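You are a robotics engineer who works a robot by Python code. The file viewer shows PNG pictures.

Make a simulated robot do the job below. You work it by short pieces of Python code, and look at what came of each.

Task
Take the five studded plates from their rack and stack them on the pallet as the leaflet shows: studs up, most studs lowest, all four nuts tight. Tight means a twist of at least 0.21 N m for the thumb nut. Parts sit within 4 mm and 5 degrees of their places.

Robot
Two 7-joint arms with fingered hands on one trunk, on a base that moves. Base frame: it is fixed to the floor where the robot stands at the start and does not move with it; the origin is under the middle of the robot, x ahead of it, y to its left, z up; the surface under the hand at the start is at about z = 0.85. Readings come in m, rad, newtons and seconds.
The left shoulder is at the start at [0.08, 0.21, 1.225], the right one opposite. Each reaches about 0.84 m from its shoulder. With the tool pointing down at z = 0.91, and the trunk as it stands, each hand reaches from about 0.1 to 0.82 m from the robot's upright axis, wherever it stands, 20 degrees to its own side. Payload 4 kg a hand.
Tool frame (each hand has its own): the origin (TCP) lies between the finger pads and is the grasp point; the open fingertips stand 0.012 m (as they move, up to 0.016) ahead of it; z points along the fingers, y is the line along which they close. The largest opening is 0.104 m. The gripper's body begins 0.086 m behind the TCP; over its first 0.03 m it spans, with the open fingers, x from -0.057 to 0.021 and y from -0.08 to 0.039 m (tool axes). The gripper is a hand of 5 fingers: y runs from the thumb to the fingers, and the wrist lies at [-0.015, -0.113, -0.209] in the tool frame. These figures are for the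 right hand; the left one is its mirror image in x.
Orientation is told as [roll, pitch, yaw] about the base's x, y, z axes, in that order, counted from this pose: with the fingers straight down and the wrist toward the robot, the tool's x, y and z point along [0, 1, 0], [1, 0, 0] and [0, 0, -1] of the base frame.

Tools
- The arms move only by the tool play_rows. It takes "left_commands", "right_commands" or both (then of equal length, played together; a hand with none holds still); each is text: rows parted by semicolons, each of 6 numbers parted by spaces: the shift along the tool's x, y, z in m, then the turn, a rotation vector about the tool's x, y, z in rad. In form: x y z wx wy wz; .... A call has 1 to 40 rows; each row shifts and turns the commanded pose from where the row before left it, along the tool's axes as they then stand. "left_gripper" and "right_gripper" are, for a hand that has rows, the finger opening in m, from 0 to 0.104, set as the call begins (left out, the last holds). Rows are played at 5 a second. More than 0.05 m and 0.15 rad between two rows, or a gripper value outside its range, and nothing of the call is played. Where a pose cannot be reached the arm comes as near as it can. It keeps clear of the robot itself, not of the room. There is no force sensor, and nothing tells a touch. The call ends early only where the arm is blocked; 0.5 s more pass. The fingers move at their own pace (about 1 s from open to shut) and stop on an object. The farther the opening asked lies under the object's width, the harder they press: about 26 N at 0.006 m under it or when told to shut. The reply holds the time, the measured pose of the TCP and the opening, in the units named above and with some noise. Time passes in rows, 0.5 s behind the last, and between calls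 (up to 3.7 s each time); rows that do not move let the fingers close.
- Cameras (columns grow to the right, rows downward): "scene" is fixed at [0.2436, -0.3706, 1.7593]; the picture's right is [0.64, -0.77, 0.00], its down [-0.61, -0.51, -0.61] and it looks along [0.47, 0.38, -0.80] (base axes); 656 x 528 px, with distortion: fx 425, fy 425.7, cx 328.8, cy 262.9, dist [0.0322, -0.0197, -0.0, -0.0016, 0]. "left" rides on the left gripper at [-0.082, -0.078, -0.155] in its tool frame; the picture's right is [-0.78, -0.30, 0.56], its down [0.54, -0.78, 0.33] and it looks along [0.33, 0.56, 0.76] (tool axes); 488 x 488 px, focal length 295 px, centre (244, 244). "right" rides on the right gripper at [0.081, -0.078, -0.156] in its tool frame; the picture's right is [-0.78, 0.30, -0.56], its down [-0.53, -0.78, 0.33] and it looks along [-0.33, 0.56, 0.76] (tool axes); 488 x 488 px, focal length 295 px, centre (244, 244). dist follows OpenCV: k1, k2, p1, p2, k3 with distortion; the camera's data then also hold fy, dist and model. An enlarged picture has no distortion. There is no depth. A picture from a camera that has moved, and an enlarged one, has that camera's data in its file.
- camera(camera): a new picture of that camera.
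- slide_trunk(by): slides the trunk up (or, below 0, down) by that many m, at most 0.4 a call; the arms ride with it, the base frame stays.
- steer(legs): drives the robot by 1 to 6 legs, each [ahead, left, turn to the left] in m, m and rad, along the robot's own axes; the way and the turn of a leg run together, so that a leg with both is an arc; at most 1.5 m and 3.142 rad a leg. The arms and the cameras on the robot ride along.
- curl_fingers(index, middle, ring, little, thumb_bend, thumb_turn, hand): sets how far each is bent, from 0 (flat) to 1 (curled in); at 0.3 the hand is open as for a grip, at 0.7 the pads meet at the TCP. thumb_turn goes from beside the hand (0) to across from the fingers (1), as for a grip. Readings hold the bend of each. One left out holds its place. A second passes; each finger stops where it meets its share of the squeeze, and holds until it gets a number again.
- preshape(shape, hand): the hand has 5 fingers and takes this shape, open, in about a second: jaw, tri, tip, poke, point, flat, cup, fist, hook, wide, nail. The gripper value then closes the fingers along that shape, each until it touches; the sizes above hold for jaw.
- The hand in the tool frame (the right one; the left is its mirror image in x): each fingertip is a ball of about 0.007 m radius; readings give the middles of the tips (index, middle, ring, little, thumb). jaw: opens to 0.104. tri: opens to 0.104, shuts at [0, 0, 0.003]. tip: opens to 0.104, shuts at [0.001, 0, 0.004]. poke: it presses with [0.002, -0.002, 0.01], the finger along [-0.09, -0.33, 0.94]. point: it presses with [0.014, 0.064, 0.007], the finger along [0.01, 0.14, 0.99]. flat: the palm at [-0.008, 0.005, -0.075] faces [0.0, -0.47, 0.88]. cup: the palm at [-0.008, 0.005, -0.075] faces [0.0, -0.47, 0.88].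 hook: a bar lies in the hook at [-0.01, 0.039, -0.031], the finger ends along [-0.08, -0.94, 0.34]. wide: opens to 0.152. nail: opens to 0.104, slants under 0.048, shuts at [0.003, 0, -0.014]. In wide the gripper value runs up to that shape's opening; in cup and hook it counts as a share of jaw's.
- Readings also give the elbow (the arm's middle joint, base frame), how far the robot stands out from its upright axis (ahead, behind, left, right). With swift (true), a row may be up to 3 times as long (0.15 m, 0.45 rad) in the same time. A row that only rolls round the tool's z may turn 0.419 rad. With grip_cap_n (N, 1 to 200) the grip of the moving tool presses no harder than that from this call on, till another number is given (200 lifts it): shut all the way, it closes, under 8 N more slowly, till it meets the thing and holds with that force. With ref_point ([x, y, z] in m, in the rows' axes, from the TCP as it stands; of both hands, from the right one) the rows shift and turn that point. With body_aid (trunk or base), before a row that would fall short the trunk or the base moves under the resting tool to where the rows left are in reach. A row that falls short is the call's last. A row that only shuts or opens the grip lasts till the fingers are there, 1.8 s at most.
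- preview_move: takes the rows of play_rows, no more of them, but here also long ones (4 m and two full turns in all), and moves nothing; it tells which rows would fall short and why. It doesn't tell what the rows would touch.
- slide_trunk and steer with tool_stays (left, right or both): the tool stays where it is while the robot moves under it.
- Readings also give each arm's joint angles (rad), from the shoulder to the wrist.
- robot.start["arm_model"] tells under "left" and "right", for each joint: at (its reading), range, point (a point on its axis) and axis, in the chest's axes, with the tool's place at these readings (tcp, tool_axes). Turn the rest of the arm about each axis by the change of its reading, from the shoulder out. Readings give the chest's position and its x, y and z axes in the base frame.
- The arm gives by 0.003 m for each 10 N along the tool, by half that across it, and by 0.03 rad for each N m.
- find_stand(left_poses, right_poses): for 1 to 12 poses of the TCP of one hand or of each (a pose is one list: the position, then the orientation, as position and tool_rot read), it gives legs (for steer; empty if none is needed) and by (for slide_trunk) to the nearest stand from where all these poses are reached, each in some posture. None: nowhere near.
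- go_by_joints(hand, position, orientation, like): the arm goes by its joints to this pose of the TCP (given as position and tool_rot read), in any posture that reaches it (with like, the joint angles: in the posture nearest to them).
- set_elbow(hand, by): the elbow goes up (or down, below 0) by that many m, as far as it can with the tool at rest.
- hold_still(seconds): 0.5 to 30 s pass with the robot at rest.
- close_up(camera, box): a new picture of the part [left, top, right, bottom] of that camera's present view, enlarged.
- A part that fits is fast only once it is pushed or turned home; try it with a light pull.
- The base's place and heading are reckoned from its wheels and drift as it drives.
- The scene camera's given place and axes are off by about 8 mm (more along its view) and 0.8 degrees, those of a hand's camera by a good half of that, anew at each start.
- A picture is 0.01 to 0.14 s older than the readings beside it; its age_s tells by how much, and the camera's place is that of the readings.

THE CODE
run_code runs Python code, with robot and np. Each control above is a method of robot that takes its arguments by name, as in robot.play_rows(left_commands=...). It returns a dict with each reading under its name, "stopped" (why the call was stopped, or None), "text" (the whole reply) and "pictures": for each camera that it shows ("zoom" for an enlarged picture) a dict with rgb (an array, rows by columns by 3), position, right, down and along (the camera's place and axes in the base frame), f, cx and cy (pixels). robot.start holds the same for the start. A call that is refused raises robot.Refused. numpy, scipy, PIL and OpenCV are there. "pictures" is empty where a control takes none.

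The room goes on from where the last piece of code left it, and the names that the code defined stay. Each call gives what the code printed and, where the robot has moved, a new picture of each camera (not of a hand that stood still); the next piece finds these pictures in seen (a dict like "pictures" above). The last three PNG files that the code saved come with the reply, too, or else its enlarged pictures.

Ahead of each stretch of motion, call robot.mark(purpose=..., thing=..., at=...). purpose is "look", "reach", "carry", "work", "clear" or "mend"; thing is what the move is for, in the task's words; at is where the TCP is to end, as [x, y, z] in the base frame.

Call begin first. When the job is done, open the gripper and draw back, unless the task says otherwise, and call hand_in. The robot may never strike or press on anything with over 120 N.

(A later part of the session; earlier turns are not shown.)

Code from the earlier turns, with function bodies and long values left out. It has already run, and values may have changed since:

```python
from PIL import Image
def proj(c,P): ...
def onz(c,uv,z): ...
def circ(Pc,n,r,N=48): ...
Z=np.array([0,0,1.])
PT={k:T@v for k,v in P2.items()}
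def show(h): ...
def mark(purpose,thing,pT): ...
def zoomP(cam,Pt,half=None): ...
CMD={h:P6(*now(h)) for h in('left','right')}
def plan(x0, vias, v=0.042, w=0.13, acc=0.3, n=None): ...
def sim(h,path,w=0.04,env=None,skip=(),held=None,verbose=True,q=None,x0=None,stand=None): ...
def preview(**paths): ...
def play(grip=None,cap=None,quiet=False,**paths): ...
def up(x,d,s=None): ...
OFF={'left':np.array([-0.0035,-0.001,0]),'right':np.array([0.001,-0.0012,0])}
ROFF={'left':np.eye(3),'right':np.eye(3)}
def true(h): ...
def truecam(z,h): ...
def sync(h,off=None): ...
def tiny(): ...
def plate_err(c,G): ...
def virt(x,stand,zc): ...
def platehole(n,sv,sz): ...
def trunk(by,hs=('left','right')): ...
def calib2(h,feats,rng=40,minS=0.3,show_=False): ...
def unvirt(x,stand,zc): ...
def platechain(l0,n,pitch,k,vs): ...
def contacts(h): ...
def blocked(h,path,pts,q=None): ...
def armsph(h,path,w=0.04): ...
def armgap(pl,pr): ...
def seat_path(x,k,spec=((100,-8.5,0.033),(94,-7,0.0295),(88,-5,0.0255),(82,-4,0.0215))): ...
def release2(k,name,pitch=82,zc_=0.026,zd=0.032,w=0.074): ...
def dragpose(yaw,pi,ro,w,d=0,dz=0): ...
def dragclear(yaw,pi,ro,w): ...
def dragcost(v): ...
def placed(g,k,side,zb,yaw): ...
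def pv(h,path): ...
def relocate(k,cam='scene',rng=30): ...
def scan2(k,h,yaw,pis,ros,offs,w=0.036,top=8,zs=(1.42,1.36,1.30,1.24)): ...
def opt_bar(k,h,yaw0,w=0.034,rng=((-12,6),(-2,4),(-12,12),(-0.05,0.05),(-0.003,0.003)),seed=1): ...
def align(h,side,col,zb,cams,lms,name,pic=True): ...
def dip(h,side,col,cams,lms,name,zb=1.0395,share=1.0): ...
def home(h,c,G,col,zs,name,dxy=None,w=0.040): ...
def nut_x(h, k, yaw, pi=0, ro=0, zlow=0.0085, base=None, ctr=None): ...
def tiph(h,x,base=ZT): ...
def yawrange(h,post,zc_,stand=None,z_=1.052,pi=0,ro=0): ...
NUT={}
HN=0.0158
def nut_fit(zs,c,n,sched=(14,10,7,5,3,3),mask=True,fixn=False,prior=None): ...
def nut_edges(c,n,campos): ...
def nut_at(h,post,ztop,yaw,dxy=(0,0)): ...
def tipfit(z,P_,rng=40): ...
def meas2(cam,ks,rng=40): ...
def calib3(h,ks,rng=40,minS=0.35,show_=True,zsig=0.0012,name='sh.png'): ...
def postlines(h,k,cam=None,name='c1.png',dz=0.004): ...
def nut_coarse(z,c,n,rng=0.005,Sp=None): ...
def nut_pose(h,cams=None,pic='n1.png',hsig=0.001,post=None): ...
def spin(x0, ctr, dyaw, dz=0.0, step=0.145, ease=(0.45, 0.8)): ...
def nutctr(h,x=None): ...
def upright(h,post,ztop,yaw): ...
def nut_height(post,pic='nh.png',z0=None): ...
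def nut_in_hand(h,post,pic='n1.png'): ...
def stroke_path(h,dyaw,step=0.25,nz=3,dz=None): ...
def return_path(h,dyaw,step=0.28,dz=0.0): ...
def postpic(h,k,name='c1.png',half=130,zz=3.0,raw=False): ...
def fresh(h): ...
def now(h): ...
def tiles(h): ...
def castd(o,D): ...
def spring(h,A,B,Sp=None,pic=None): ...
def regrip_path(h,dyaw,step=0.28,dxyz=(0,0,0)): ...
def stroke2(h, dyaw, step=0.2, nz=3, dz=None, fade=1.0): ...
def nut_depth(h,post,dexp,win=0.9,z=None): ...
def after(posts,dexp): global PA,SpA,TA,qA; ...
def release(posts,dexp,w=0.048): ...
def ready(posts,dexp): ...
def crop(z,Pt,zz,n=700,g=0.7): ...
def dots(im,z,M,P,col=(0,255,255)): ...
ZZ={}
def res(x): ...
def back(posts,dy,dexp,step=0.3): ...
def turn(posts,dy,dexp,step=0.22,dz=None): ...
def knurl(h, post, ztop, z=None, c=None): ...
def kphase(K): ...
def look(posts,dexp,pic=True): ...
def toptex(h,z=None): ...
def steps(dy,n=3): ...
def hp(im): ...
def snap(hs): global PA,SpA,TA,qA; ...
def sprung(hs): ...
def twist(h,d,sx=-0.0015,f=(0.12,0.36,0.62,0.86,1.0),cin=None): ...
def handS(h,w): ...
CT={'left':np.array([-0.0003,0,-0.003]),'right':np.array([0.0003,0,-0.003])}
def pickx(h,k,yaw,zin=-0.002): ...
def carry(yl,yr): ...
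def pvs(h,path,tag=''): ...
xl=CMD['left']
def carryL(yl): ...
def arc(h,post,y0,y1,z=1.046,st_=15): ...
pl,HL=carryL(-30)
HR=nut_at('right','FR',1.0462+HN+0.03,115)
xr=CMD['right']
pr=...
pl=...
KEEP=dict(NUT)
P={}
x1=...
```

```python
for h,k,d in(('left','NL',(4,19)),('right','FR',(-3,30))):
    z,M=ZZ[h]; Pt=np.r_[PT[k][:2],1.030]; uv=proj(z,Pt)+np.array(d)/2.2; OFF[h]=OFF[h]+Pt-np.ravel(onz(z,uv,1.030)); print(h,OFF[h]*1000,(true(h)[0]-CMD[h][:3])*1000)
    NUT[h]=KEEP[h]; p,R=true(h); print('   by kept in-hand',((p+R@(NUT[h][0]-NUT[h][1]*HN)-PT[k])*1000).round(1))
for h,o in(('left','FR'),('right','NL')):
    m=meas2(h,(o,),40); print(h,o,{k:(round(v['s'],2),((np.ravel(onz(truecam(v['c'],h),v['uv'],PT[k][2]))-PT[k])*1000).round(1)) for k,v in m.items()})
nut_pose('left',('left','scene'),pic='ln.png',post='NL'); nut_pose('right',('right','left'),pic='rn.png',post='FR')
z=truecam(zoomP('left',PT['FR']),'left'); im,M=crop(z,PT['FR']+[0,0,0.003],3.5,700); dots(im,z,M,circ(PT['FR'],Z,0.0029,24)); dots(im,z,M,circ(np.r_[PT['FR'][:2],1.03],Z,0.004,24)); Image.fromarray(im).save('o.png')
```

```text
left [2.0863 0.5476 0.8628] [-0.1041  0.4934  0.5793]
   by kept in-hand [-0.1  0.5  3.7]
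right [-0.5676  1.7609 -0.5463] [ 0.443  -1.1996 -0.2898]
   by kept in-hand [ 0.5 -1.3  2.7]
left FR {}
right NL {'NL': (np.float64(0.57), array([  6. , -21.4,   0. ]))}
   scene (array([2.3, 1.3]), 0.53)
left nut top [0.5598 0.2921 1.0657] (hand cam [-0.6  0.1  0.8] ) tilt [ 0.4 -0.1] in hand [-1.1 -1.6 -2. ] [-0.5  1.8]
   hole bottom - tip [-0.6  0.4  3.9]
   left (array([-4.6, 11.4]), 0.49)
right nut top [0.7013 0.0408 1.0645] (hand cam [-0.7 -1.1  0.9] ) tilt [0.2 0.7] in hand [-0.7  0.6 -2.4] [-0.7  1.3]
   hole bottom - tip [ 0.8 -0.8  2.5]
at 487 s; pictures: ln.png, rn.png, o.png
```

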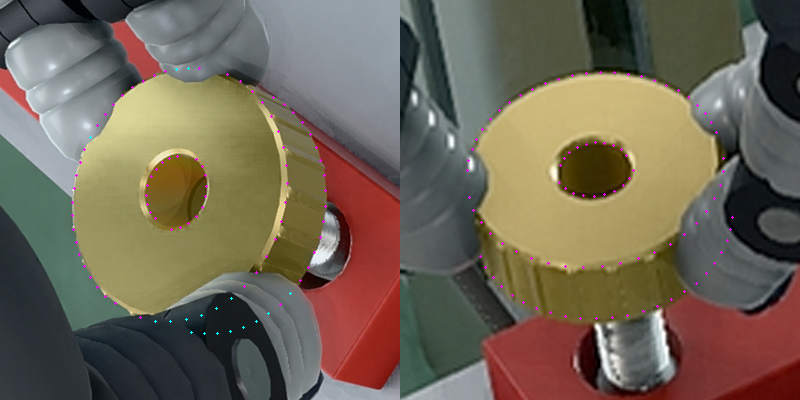

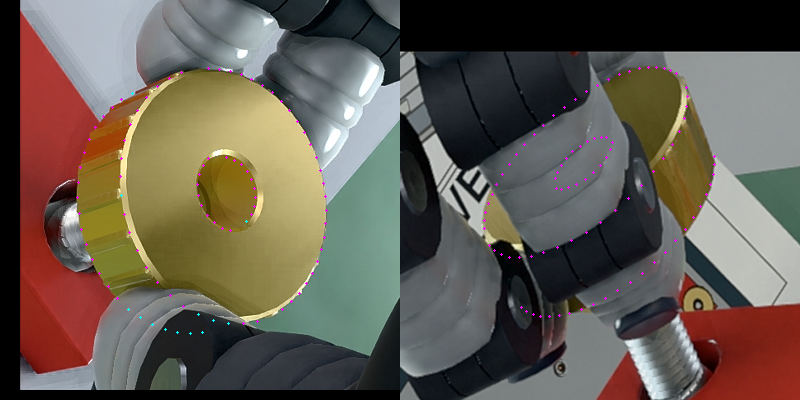

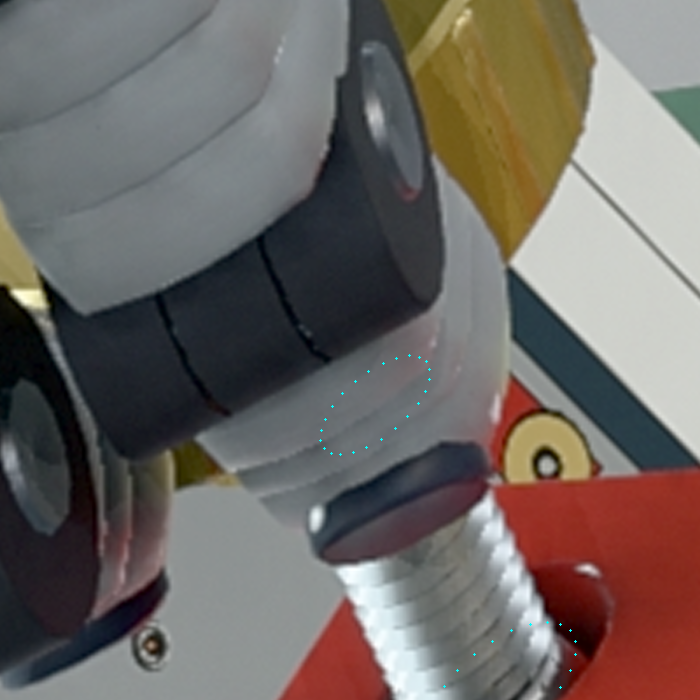

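```python
P={}
for h,d,dz in(('left',(0.0004,-0.0004),-0.0095),('right',(-0.0006,0.0011),-0.0087)):
    x=CMD[h]+np.r_[d,0,0,0,0]; P[h]=[up(x,dz*f) for f in(0.08,0.25,0.45,0.7,0.9,1.0)]
mark('carry','thumb nuts',P['right'][-1]); play(**P)
for h,k in(('left','NL'),('right','FR')):
    fresh(h); NUT[h]=KEEP[h]; nut_pose(h,(h,),pic=h[0]+'n.png',post=k)
nut_height('NL',z0=1.056)
Image.fromarray(np.hstack([np.array(Image.open(f)) for f in('ln.png','rn.png','nh.png')])).save('o.png'); tiny()
```

```text
["left joints allow a turn about the tool's z of: [4.538, 0.0]", "right joints allow a turn about the tool's z of: [4.712, -0.349]"]
left t 488.2 [0.5611 0.2894 1.0544] [-29.98  -1.32  -0.69] w 0.0188 q [1.28, -0.94, -0.78, 2.19, -0.01, -1.1, -1.11] elbow [0.2  0.24 1.28]
   err mm [-1.2 -1.9  0.7] deg [0.03 0.05 0.02]
right t 488.2 [0.7001 0.0402 1.0523] [115.28  -0.86  -0.17] w 0.0202 q [0.16, 1.12, -1.14, 0.51, 1.6, -1.64, -2.0] elbow [ 0.47 -0.09  1.31]
   err mm [ 0.3 -2.1 -1.4] deg [-0.18 -0.02  0.28]
left nut top [0.5601 0.2915 1.056 ] (hand cam [0. 0. 0.] ) tilt [ 0.8 -0.2] in hand [-1.1 -2.1 -2.8] [-0.6  2.2]
   hole bottom - tip [-0.4 -0.2 -5.9]
right nut top [0.6988 0.0413 1.0573] (hand cam [0. 0. 0.] ) tilt [0.2 0.9] in hand [ 0.5 -0.3 -3.8] [-0.7  1.5]
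   hole bottom - tip [-1.6 -0.4 -4.7]
NL nut top z 1.05554 side px 0.0 score 0.54 [81]
at 488 s; pictures: scene, right, left, nh.png, o.png, none.png
```

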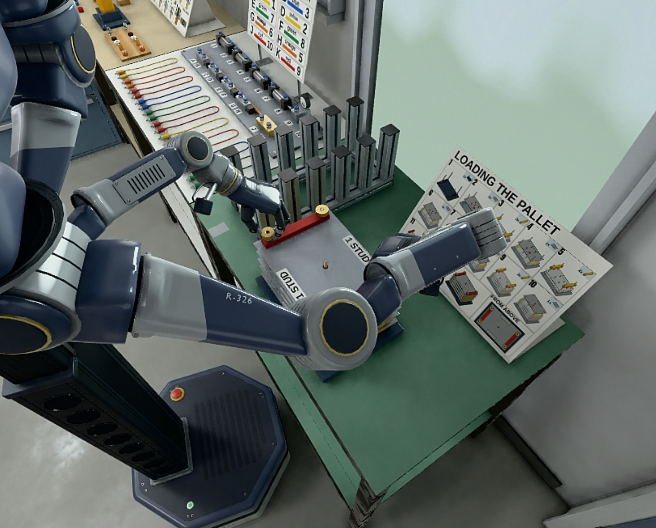

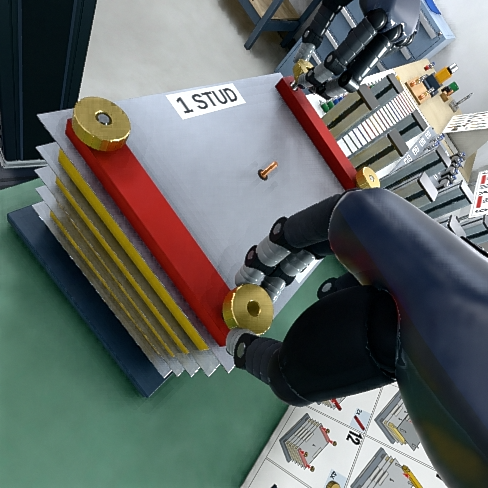

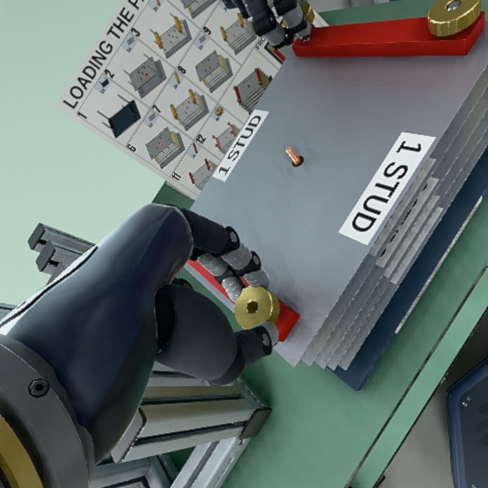

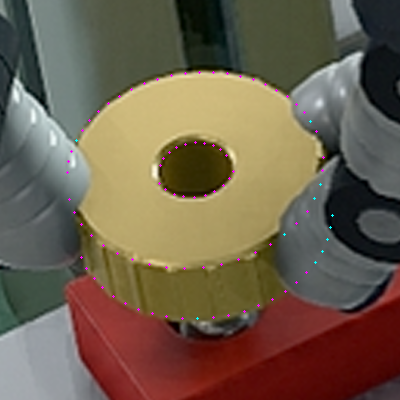

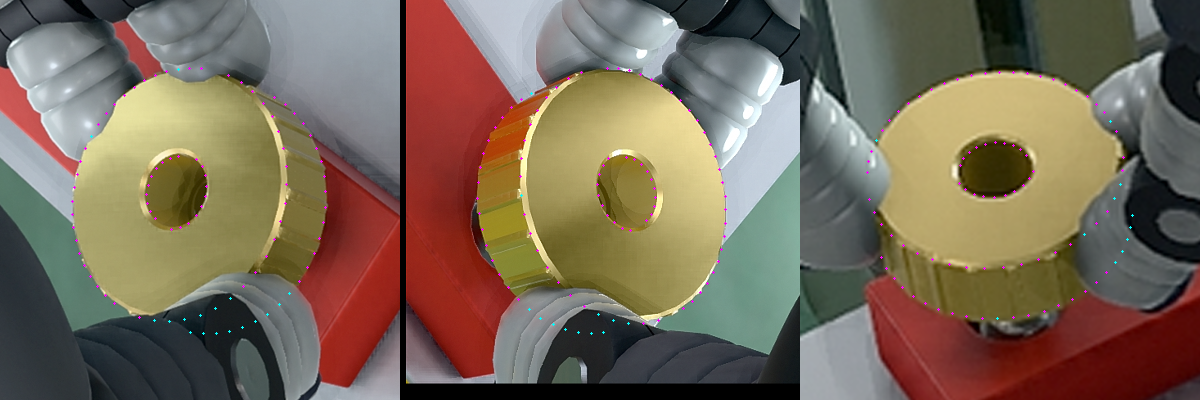

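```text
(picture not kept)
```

```python
NUT['left']=(np.array([-0.0006,-0.0019,-0.002]),KEEP['left'][1]); NUT['right']=(np.array([0.0,0.0,-0.003]),KEEP['right'][1])
P={}
for h,d,dz,stp in(('left',-150,-0.0047,0.11),('right',-245,-0.0055,0.145)):
    x3=up(CMD[h],dz); P[h]=[up(CMD[h],dz*f) for f in(0.25,0.65,1.0)]+spin(x3,nutctr(h,x3),d,d/360*0.00125-0.0002,step=stp)
print(len(P['left']),len(P['right']),armgap(P['left'],P['right']))
sim('left',P['left'],w=0.025,skip=('postNL',)); sim('right',P['right'],w=0.025,skip=('postFR',))
PS={'left':'NL','right':'FR'}
if preview(**P):
    mark('work','thumb nuts',P['right'][-1]); r=play(**P); after(PS,{'left':5.1,'right':4.9})
```

```text
29 34 [0.161, 0.162, 0.162, 0.172, 0.182, 0.182, 0.184, 0.185, 0.187, 0.19, 0.195, 0.202, 0.192, 0.174, 0.155, 0.137, 0.123, 0.112, 0.106, 0.107, 0.11, 0.111, 0.105, 0.098, 0.078, 0.057, 0.036, 0.021, 0.015, 0.019, 0.028, 0.04, 0.052, 0.059]
left 29 rows; ikerr 0.0002 margins [0.44, 0.23, 1.23, 0.39, 1.56, 0.02, 0.97] 
  q [0.6, 0.74, -1.33, 1.43, 1.3, -1.99, -2.03] elbow [0.52 0.53 1.22] 
   [(0.0059, 'barL', 'thumb', 28), (0.0178, 'pl4', 'middle', 26), (0.0199, 'sp3L', 'thumb', 28), (0.0478, 'pl3', 'middle', 26)]
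right 34 rows; ikerr 0.0002 margins [1.19, 1.04, 1.32, 0.38, 1.26, 0.02, 0.5] 
  q [-0.35, 1.04, -0.47, 0.42, 0.03, -1.97, 2.5] elbow [0.48 0.05 1.28] 
   [(0.0046, 'barR', 'middle', 33), (0.0166, 'pl4', 'middle', 33), (0.0186, 'sp3R', 'middle', 33), (0.0466, 'pl3', 'middle', 33)]
preview: every row is in reach
["left joints allow a turn about the tool's z of: [1.745, -3.84]", "right joints allow a turn about the tool's z of: [0.349, -4.538]"]
left t 495.5 [0.5582 0.2909 1.0504] [179.95  -1.55  -0.57] w 0.0183 q [0.63, 0.94, -1.59, 1.45, 1.55, -1.79, -1.98] elbow [0.55 0.55 1.27]
   err mm [-0.2 -0.3  2.1] deg [-0.11  0.17 -0.05]
right t 495.5 [0.7001 0.0404 1.0481] [-129.83   -0.86    0.06] w 0.0192 q [-0.33, 1.01, -0.47, 0.49, 0.02, -2.0, 2.49] elbow [0.48 0.04 1.27]
   err mm [ 0.3 -1.9  1. ] deg [-0.05 -0.33  0.17]
left [[-0.0079, 0.014, 0.0032], [0.007, 0.0151, 0.0029], [0.0239, -0.004, -0.0661], [0.0373, -0.006, -0.0712], [0.0006, -0.0208, 0.0032]] [0.3 0.3 0.8] [-179.94   -1.61   -0.54]
right [[0.01, 0.0165, 0.0043], [-0.0091, 0.016, 0.0037], [-0.0251, -0.0044, -0.0655], [-0.0369, -0.0056, -0.0716], [0.0013, -0.0183, 0.0014]] [-1.1 -1.   2.2] [-129.61   -0.67   -0.05]
left NL tip depth mm 5.22 ring [0.19 0.25 4.9 ] score 16.1 in hand [ 0.9 -2.4 -1.6]
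right FR tip depth mm 4.8 ring [0.2  0.05 4.86] score 33.8 in hand [ 0.5  0.1 -2.6]
at 495 s; pictures: scene, right, left, o.png, o2.png
```

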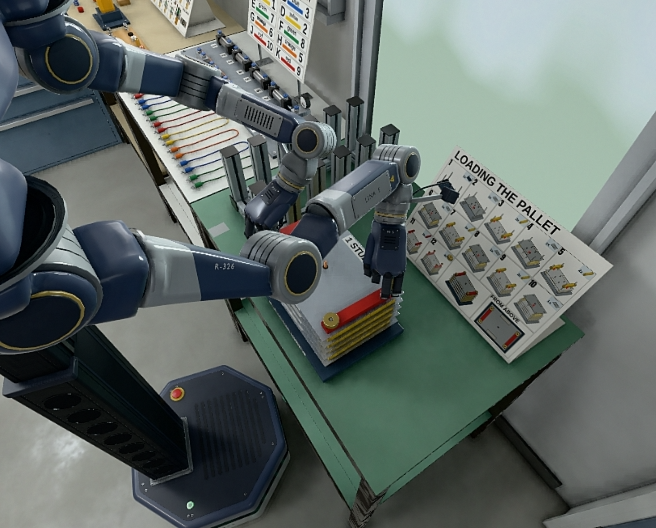

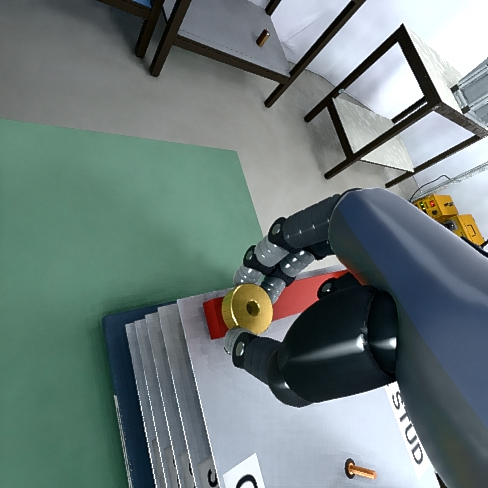

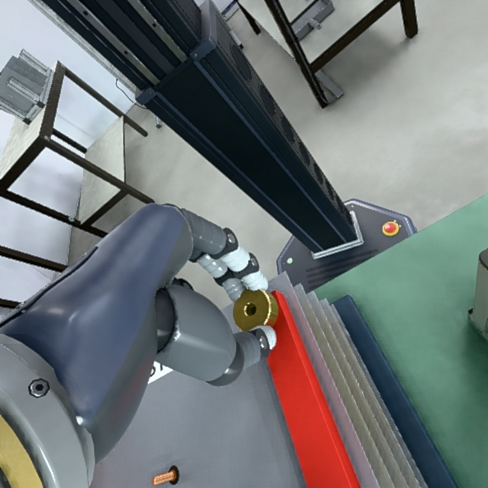

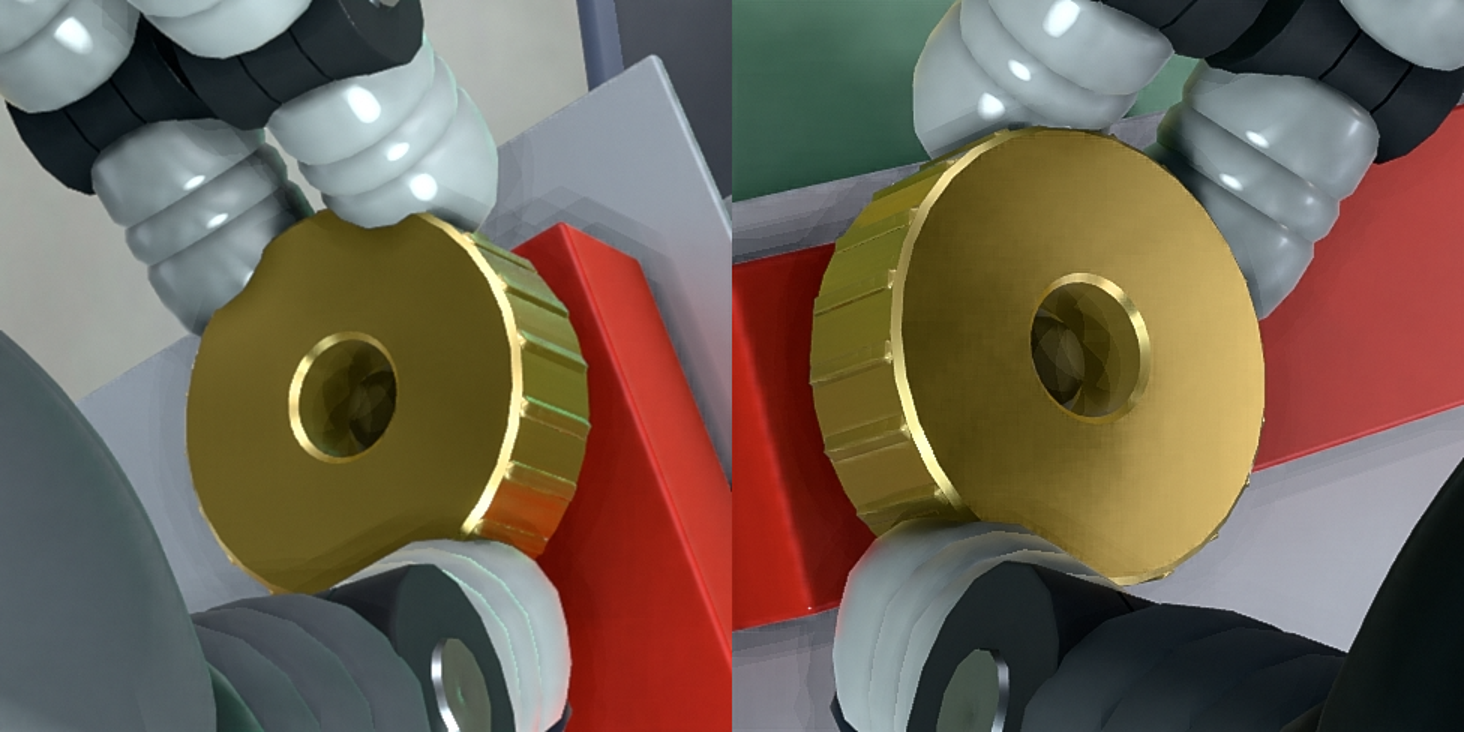

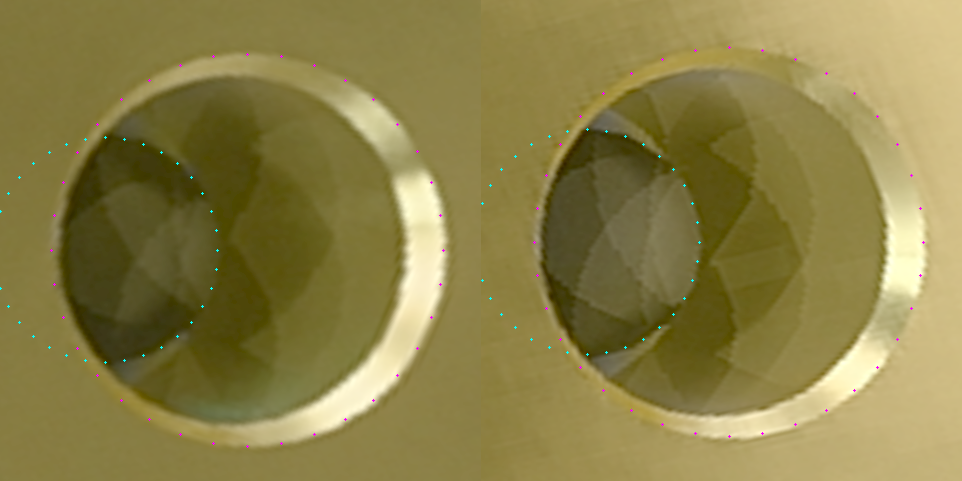

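```python
def mk_back(posts,y1,step=0.3):
    P={}; dy={h:y1[h]-CMD[h][3] for h in posts}
    for h in posts: P[h]=[CMD[h].copy()]+regrip_path(h,dy[h],step=step*dy[h]/max(dy.values()))
    return P
def mk_turn(posts,y1,step=0.23,dz=None,fade=1.0):
    dy={h:CMD[h][3]-y1[h] for h in posts}
    return {h:stroke2(h,-dy[h],step=step*dy[h]/max(dy.values()),dz=None if dz is None else dz[h],fade=fade) for h in posts}
def safe(P,g=0.04):
    if len(P)==2:
        gp=armgap(P['left'],P['right']); print('rows',[len(p) for p in P.values()],'gap',min(gp),int(np.argmin(gp)))
        if min(gp)<g: print(gp); return False
    return preview(**P)
NUT['left']=(np.array([0.0,-0.0019,-0.0022]),np.array([0,0,-1.])); NUT['right']=(np.array([0.0003,0.0,-0.003]),np.array([0,0,-1.]))
P=mk_back(PS,{'left':110,'right':115}); print(armgap(P['left'],P['right'])); preview(**P)
sl=list(P['left'])+spin(P['left'][-1],PT['NL'][:2],-260,step=0.23); sr=list(P['right'])+spin(P['right'][-1],PT['FR'][:2],-245,step=0.23*245/260); print(armgap(sl,sr)[len(P['left']):]); tiny()
```

```text
[0.059, 0.062, 0.066, 0.079, 0.099, 0.113, 0.113, 0.127, 0.132, 0.133, 0.13, 0.141, 0.137, 0.115, 0.108, 0.118, 0.143, 0.132, 0.136, 0.141, 0.134]
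preview: every row is in reach
[0.139, 0.14, 0.132, 0.135, 0.131, 0.108, 0.096, 0.097, 0.112, 0.136, 0.137, 0.132, 0.138, 0.143, 0.134, 0.122, 0.117, 0.122, 0.128, 0.127, 0.122, 0.119]
at 495 s; pictures: scene, none.png
```

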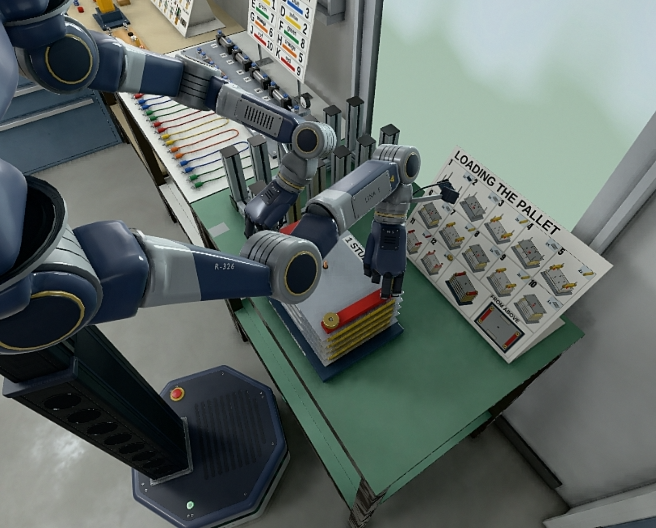

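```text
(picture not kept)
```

```python
mark('work','thumb nuts',P['right'][-1]); r=play(**P,grip={'left':0.048,'right':0.048}); ready(PS,{'left':5.2,'right':4.8})
```

```text
["left joints allow a turn about the tool's z of: [0.873, -0.349]", "right joints allow a turn about the tool's z of: [2.618, -0.349]"]
left t 501.9 [0.5578 0.2895 1.0482] [110.13  -0.11   0.52] w 0.0483 q [1.69, -0.89, -1.56, 1.52, -1.46, -1.84, 2.02] elbow [0.28 0.22 1.26]
   err mm [-2.3 -1.6  0.7] deg [-0.07  0.52  0.13]
right t 501.9 [0.7005 0.0392 1.0483] [115.05  -0.4   -0.4 ] w 0.0476 q [0.17, 1.12, -1.18, 0.51, 1.61, -1.62, -2.0] elbow [ 0.47 -0.09  1.31]
   err mm [ 0.2 -3.   1.2] deg [ 0.53 -0.19  0.05]
left nut in hand [-2.4 -0.7 -3.7] free fit dz -0.4 off [-1.3  2.3  0.2] [92]
left NL tip depth mm 5.22 ring [0.14 0.   4.86] score 18.1 in hand [-2.3 -0.6 -3.6]
right nut in hand [-0.4  0.6 -2.6] free fit dz 1.6 off [-0.   1.4 -0.8] [89]
right FR tip depth mm 4.8 ring [0.1  0.03 4.9 ] score 28.8 in hand [-0.1  0.5 -3. ]
at 502 s; pictures: scene, right, left, o2.png
```

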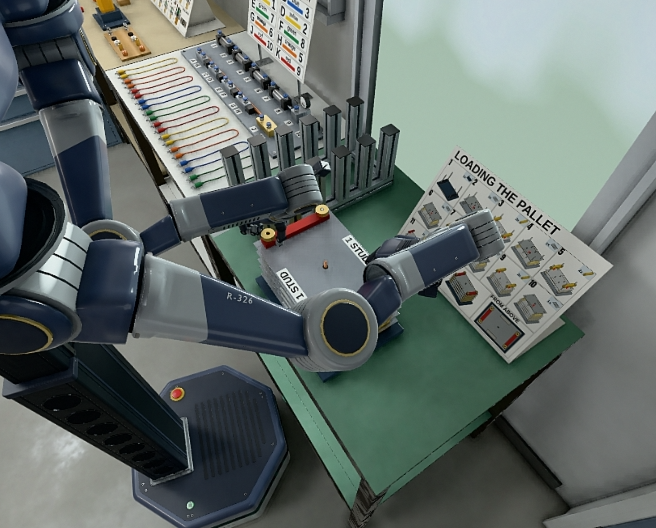

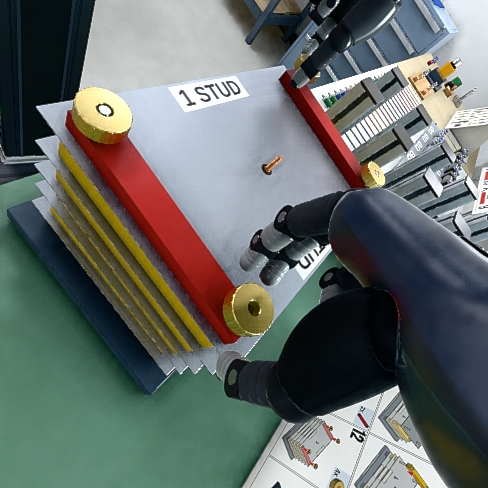

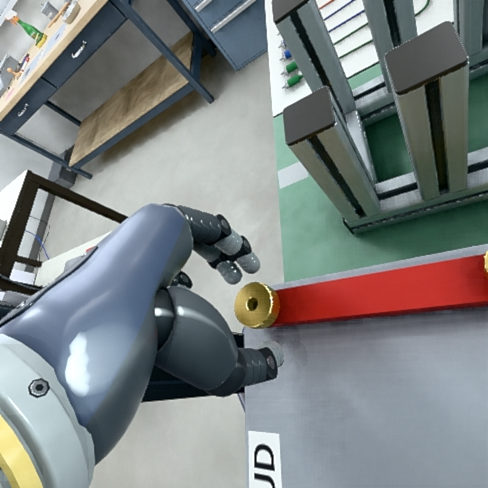

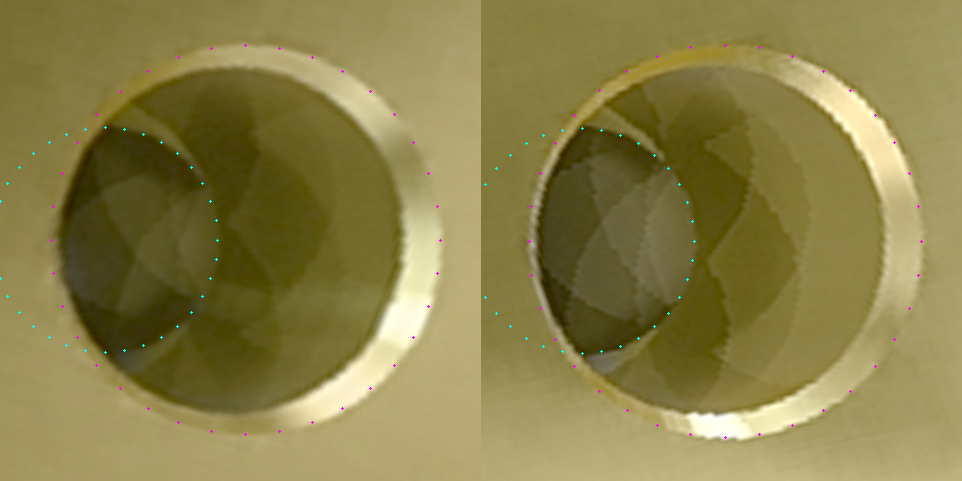

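```python
YE={'left':-150,'right':-130}; YS={'left':110,'right':115}
P=mk_turn(PS,YE,step=0.22)
if safe(P):
    mark('work','thumb nuts',P['right'][-1]); r=play(**P,grip={'left':0.0,'right':0.0}); after(PS,{'left':4.4,'right':4.0})
```

```text
rows [26, 26] gap 0.093 10
preview: every row is in reach
["left joints allow a turn about the tool's z of: [2.269, -1.571]", "right joints allow a turn about the tool's z of: [0.349, -4.712]"]
left t 508.2 [0.5591 0.2924 1.0476] [-149.6    -0.29    0.34] w 0.0213 q [0.7, 0.42, -1.0, 1.59, 1.02, -2.02, -1.77] elbow [0.43 0.5  1.17]
   err mm [-1.4  1.5  0.5] deg [-0.44  0.07  0.4 ]
right t 508.2 [0.6995 0.0406 1.0467] [-129.77   -0.17    0.23] w 0.0172 q [-0.32, 1.0, -0.49, 0.51, 0.03, -2.0, 2.5] elbow [0.47 0.04 1.27]
   err mm [-0.3 -1.6  0.7] deg [-0.28 -0.07  0.23]
left [[-0.0091, 0.0157, 0.0038], [0.01, 0.0177, 0.0031], [0.0248, -0.004, -0.0661], [0.0372, -0.006, -0.0711], [-0.0015, -0.0183, 0.0024]] [ 0.   2.3 -0.5] [-149.53   -0.25    0.14]
right [[0.0082, 0.0178, 0.0049], [-0.0077, 0.0162, 0.0041], [-0.0255, -0.0046, -0.0658], [-0.0376, -0.0061, -0.0698], [-0.0009, -0.0179, 0.0039]] [-1.2 -0.9  0.1] [-129.7    -0.03    0.21]
left NL tip depth mm 4.52 ring [0.1  0.18 4.9 ] score 23.9 in hand [ 2.1  0.2 -2.9]
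right FR tip depth mm 3.98 ring [ 0.13 -0.07  4.93] score 30.0 in hand [ 0.4  0.5 -2.9]
at 508 s; pictures: scene, right, left, o.png, o2.png
```

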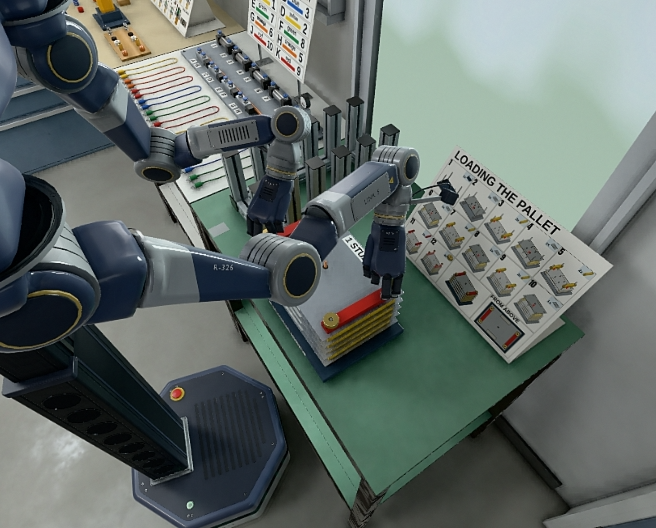

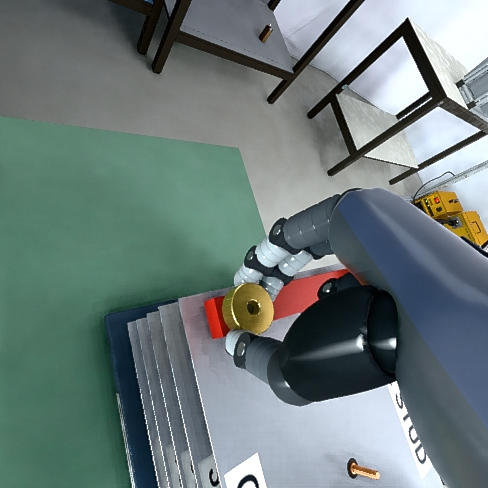

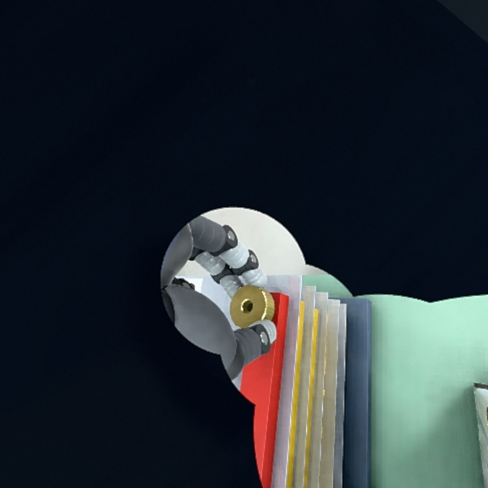

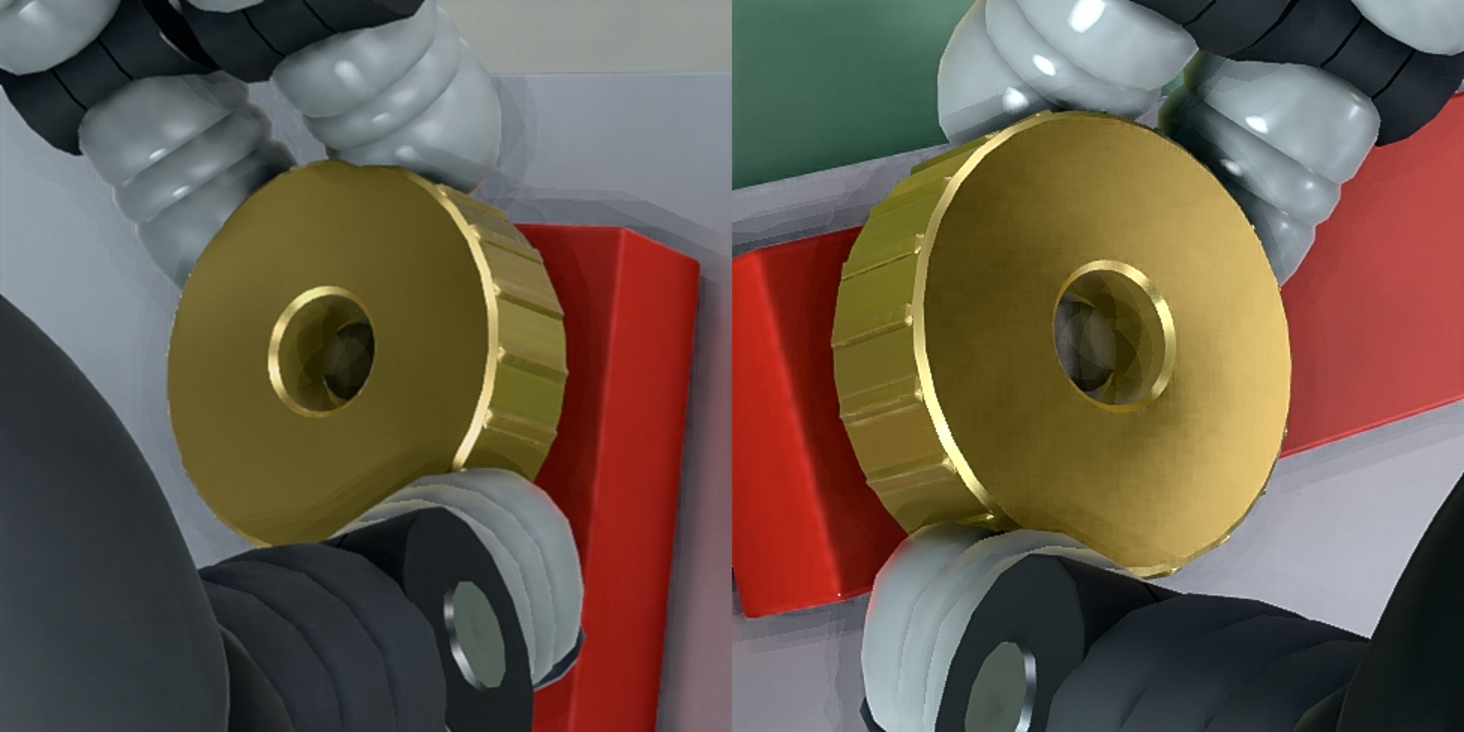

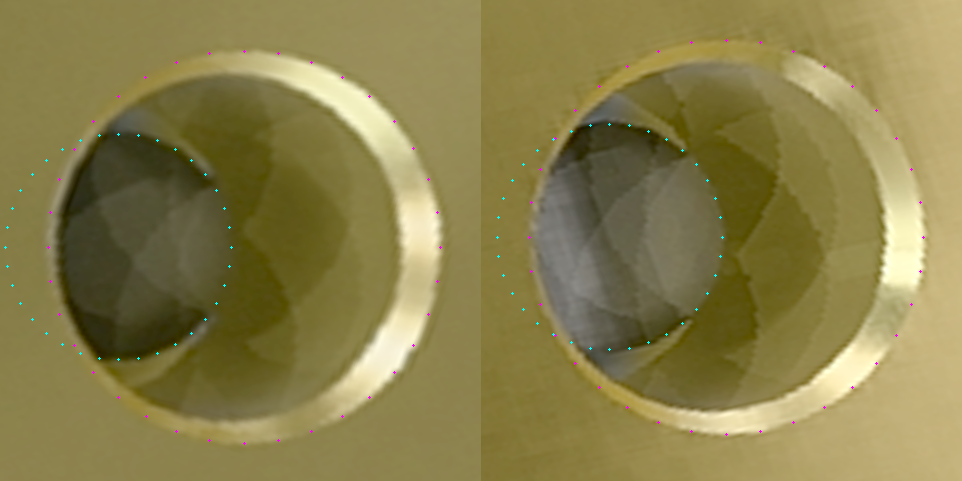

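```python
YE={'left':-138,'right':-130}; YS={'left':120,'right':117}; DEP={'left':4.52,'right':3.98}
def cycle(YS,YE,step=0.23,dz=None,fade=1.0):
    for h in PS: NUT[h]=(CT[h].copy(),np.array([0,0,-1.]))
    P=mk_back(PS,YS)
    if not safe(P): return False
    mark('work','thumb nuts',P['right'][-1]); r=play(**P,grip={'left':0.048,'right':0.048},quiet=True); ready(PS,DEP)
    if r['stopped'] or any(np.linalg.norm(NUT[h][0]-CT[h])>0.0045 for h in PS): return False
    P=mk_turn(PS,YE,step=step,dz=dz,fade=fade)
    if not safe(P): return False
    mark('work','thumb nuts',P['right'][-1]); r=play(**P,grip={'left':0.0,'right':0.0},quiet=True)
    for h in PS: DEP[h]-=(YS[h]-YE[h])*0.00325; NUT[h]=(CT[h].copy(),np.array([0,0,-1.]))
    L=look(PS,DEP)
    for h in PS: DEP[h]=L[h][1]
    return not r['stopped']
cycle(YS,YE)
```

```text
rows [19, 19] gap 0.08 18
preview: every row is in reach
["left joints allow a turn about the tool's z of: [1.047, -0.175]", "right joints allow a turn about the tool's z of: [2.793, -0.349]"]
left nut in hand [-1.6 -0.9 -4.1] free fit dz -0.1 off [-1.   2.2  0. ] [92]
left NL tip depth mm 4.44 ring [ 0.13 -0.02  4.89] score 17.9 in hand [-1.6 -0.9 -4.1]
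right nut in hand [ 0.6 -0.5 -2.9] free fit dz -0.2 off [-0.1  0.4  0.1] [90]
right FR tip depth mm 4.0 ring [0.1  0.03 4.88] score 27.6 in hand [ 0.5 -0.5 -2.9]
rows [25, 25] gap 0.079 10
preview: every row is in reach
["left joints allow a turn about the tool's z of: [2.443, -1.396]", "right joints allow a turn about the tool's z of: [0.349, -4.712]"]
left NL tip depth mm 3.64 ring [0.14 0.08 4.93] score 24.1 in hand [-0.1 -1.1 -1.9]
   left yaw cmd -138.0 read -137.8 phase [4.8, 5.7] tips [[-10.0, 15.0], [10.0, 15.0], [25.0, -4.0], [0.0, -20.0]]
right FR tip depth mm 3.18 ring [0.33 0.1  4.89] score 21.7 in hand [ 0.2 -0.8 -2.6]
   right yaw cmd -130.0 read -130.09 phase [12.8, 12.9] tips [[8.0, 16.0], [-8.0, 16.0], [-25.0, -4.0], [1.0, -19.0]]
at 521 s; pictures: scene, left, o2.png, o.png, k.png
```

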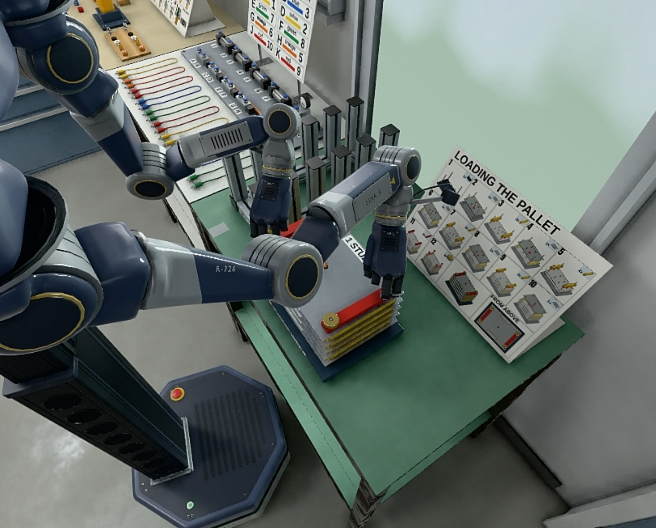

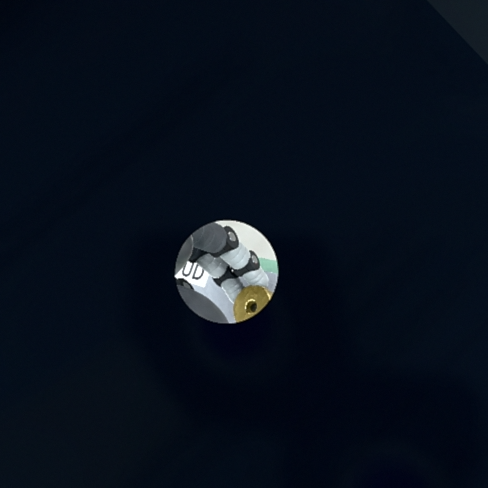

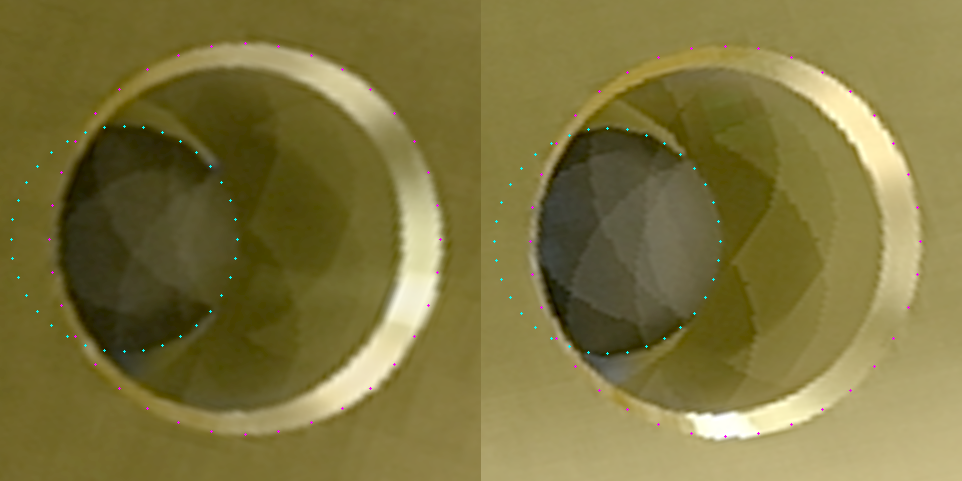

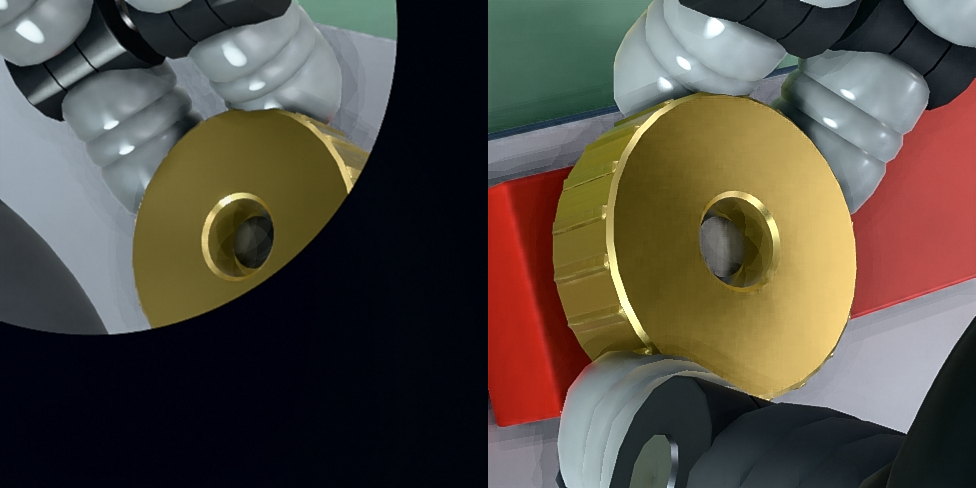

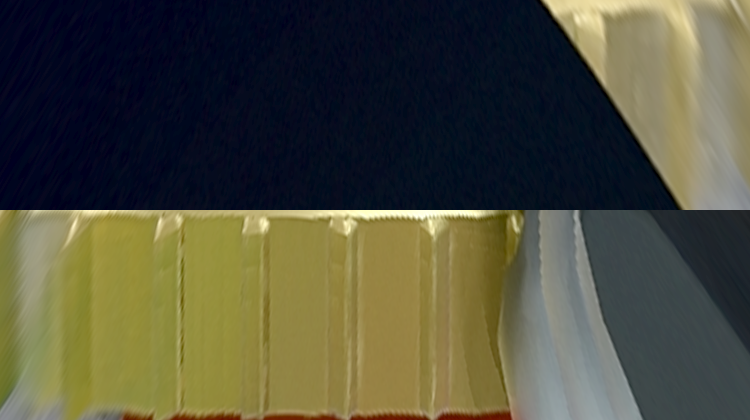

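```python
YE={'left':-115,'right':-130}
ok=cycle(YS,YE); print(ok,DEP); show('left')
if ok: ok=cycle(YS,YE); print(ok,DEP)
```

```text
rows [18, 18] gap 0.08 11
preview: every row is in reach
["left joints allow a turn about the tool's z of: [1.047, -0.175]", "right joints allow a turn about the tool's z of: [2.793, -0.349]"]
left nut in hand [-2.5 -1.5 -3.5] free fit dz 0.2 off [-1.8  1.5 -0.1] [92]
left NL tip depth mm 3.58 ring [0.16 0.   4.89] score 17.7 in hand [-2.5 -1.5 -3.6]
right nut in hand [ 0.7 -0.  -1.8] free fit dz 0.7 off [ 0.9 -0.2 -0.4] [91]
right FR tip depth mm 3.18 ring [ 0.13 -0.05  4.9 ] score 22.6 in hand [ 0.9 -0.2 -2.1]
rows [24, 24] gap 0.067 10
preview: every row is in reach
["left joints allow a turn about the tool's z of: [0.175, -4.189]", "right joints allow a turn about the tool's z of: [0.349, -4.712]"]
left NL tip depth mm 2.8 ring [0.26 0.15 4.91] score 20.0 in hand [ 0.1  0.2 -2.9]
   left yaw cmd -115.0 read -114.79 phase [7.6, 8.4] tips [[-9.0, 16.0], [9.0, 17.0], [26.0, -4.0], [-0.0, -18.0]]
right FR tip depth mm 3.09 ring [ 0.23 -0.2   4.9 ] score 31.4 in hand [ 0.3  0.6 -2.3]
   right yaw cmd -130.0 read -130.04 phase [9.6, 7.8] tips [[8.0, 17.0], [-8.0, 17.0], [-25.0, -5.0], [-0.0, -18.0]]
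True {'left': np.float64(2.7977500000000015), 'right': np.float64(3.0945000000000022)}
left t 533.7 [0.5604 0.2911 1.0454] [-114.79   -0.14    0.29] w 0.0211 q [0.13, 0.09, -0.07, 1.79, 0.69, -1.95, -1.57] elbow [0.34 0.45 1.15]
rows [17, 17] gap 0.068 10
preview: every row is in reach
["left joints allow a turn about the tool's z of: [1.047, -0.175]", "right joints allow a turn about the tool's z of: [2.793, -0.349]"]
left nut in hand [-2.4 -1.1 -4.3] free fit dz -0.2 off [-2.2  3.2  0.1] [92]
left NL tip depth mm 2.84 ring [0.14 0.   4.88] score 18.9 in hand [-2.4 -1.1 -4.2]
right nut in hand [ 0.9 -0.4 -3.4] free fit dz -0.9 off [-0.4  2.1  0.4] [91]
right FR tip depth mm 2.29 ring [0.1  0.05 4.86] score 23.6 in hand [ 0.7 -0.2 -3.2]
rows [24, 24] gap 0.067 10
preview: every row is in reach
["left joints allow a turn about the tool's z of: [0.175, -4.189]", "right joints allow a turn about the tool's z of: [0.349, -4.712]"]
left NL tip depth mm 1.95 ring [0.28 0.08 4.9 ] score 17.9 in hand [ 0.1 -0.7 -2.4]
   left yaw cmd -115.0 read -114.51 phase [5.0, 7.5] tips [[-10.0, 16.0], [9.0, 17.0], [25.0, -5.0], [1.0, -19.0]]
right FR tip depth mm 1.55 ring [0.29 0.05 4.88] score 60.0 in hand [-0.4 -0.2 -2.2]
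   right yaw cmd -130.0 read -130.38 phase [17.7, 16.7] tips [[8.0, 18.0], [-10.0, 16.0], [-25.0, -4.0], [2.0, -19.0]]
True {'left': np.float64(1.9540000000000024), 'right': np.float64(1.5517500000000024)}
at 544 s; pictures: scene, left, o2.png, o.png, k.png
```

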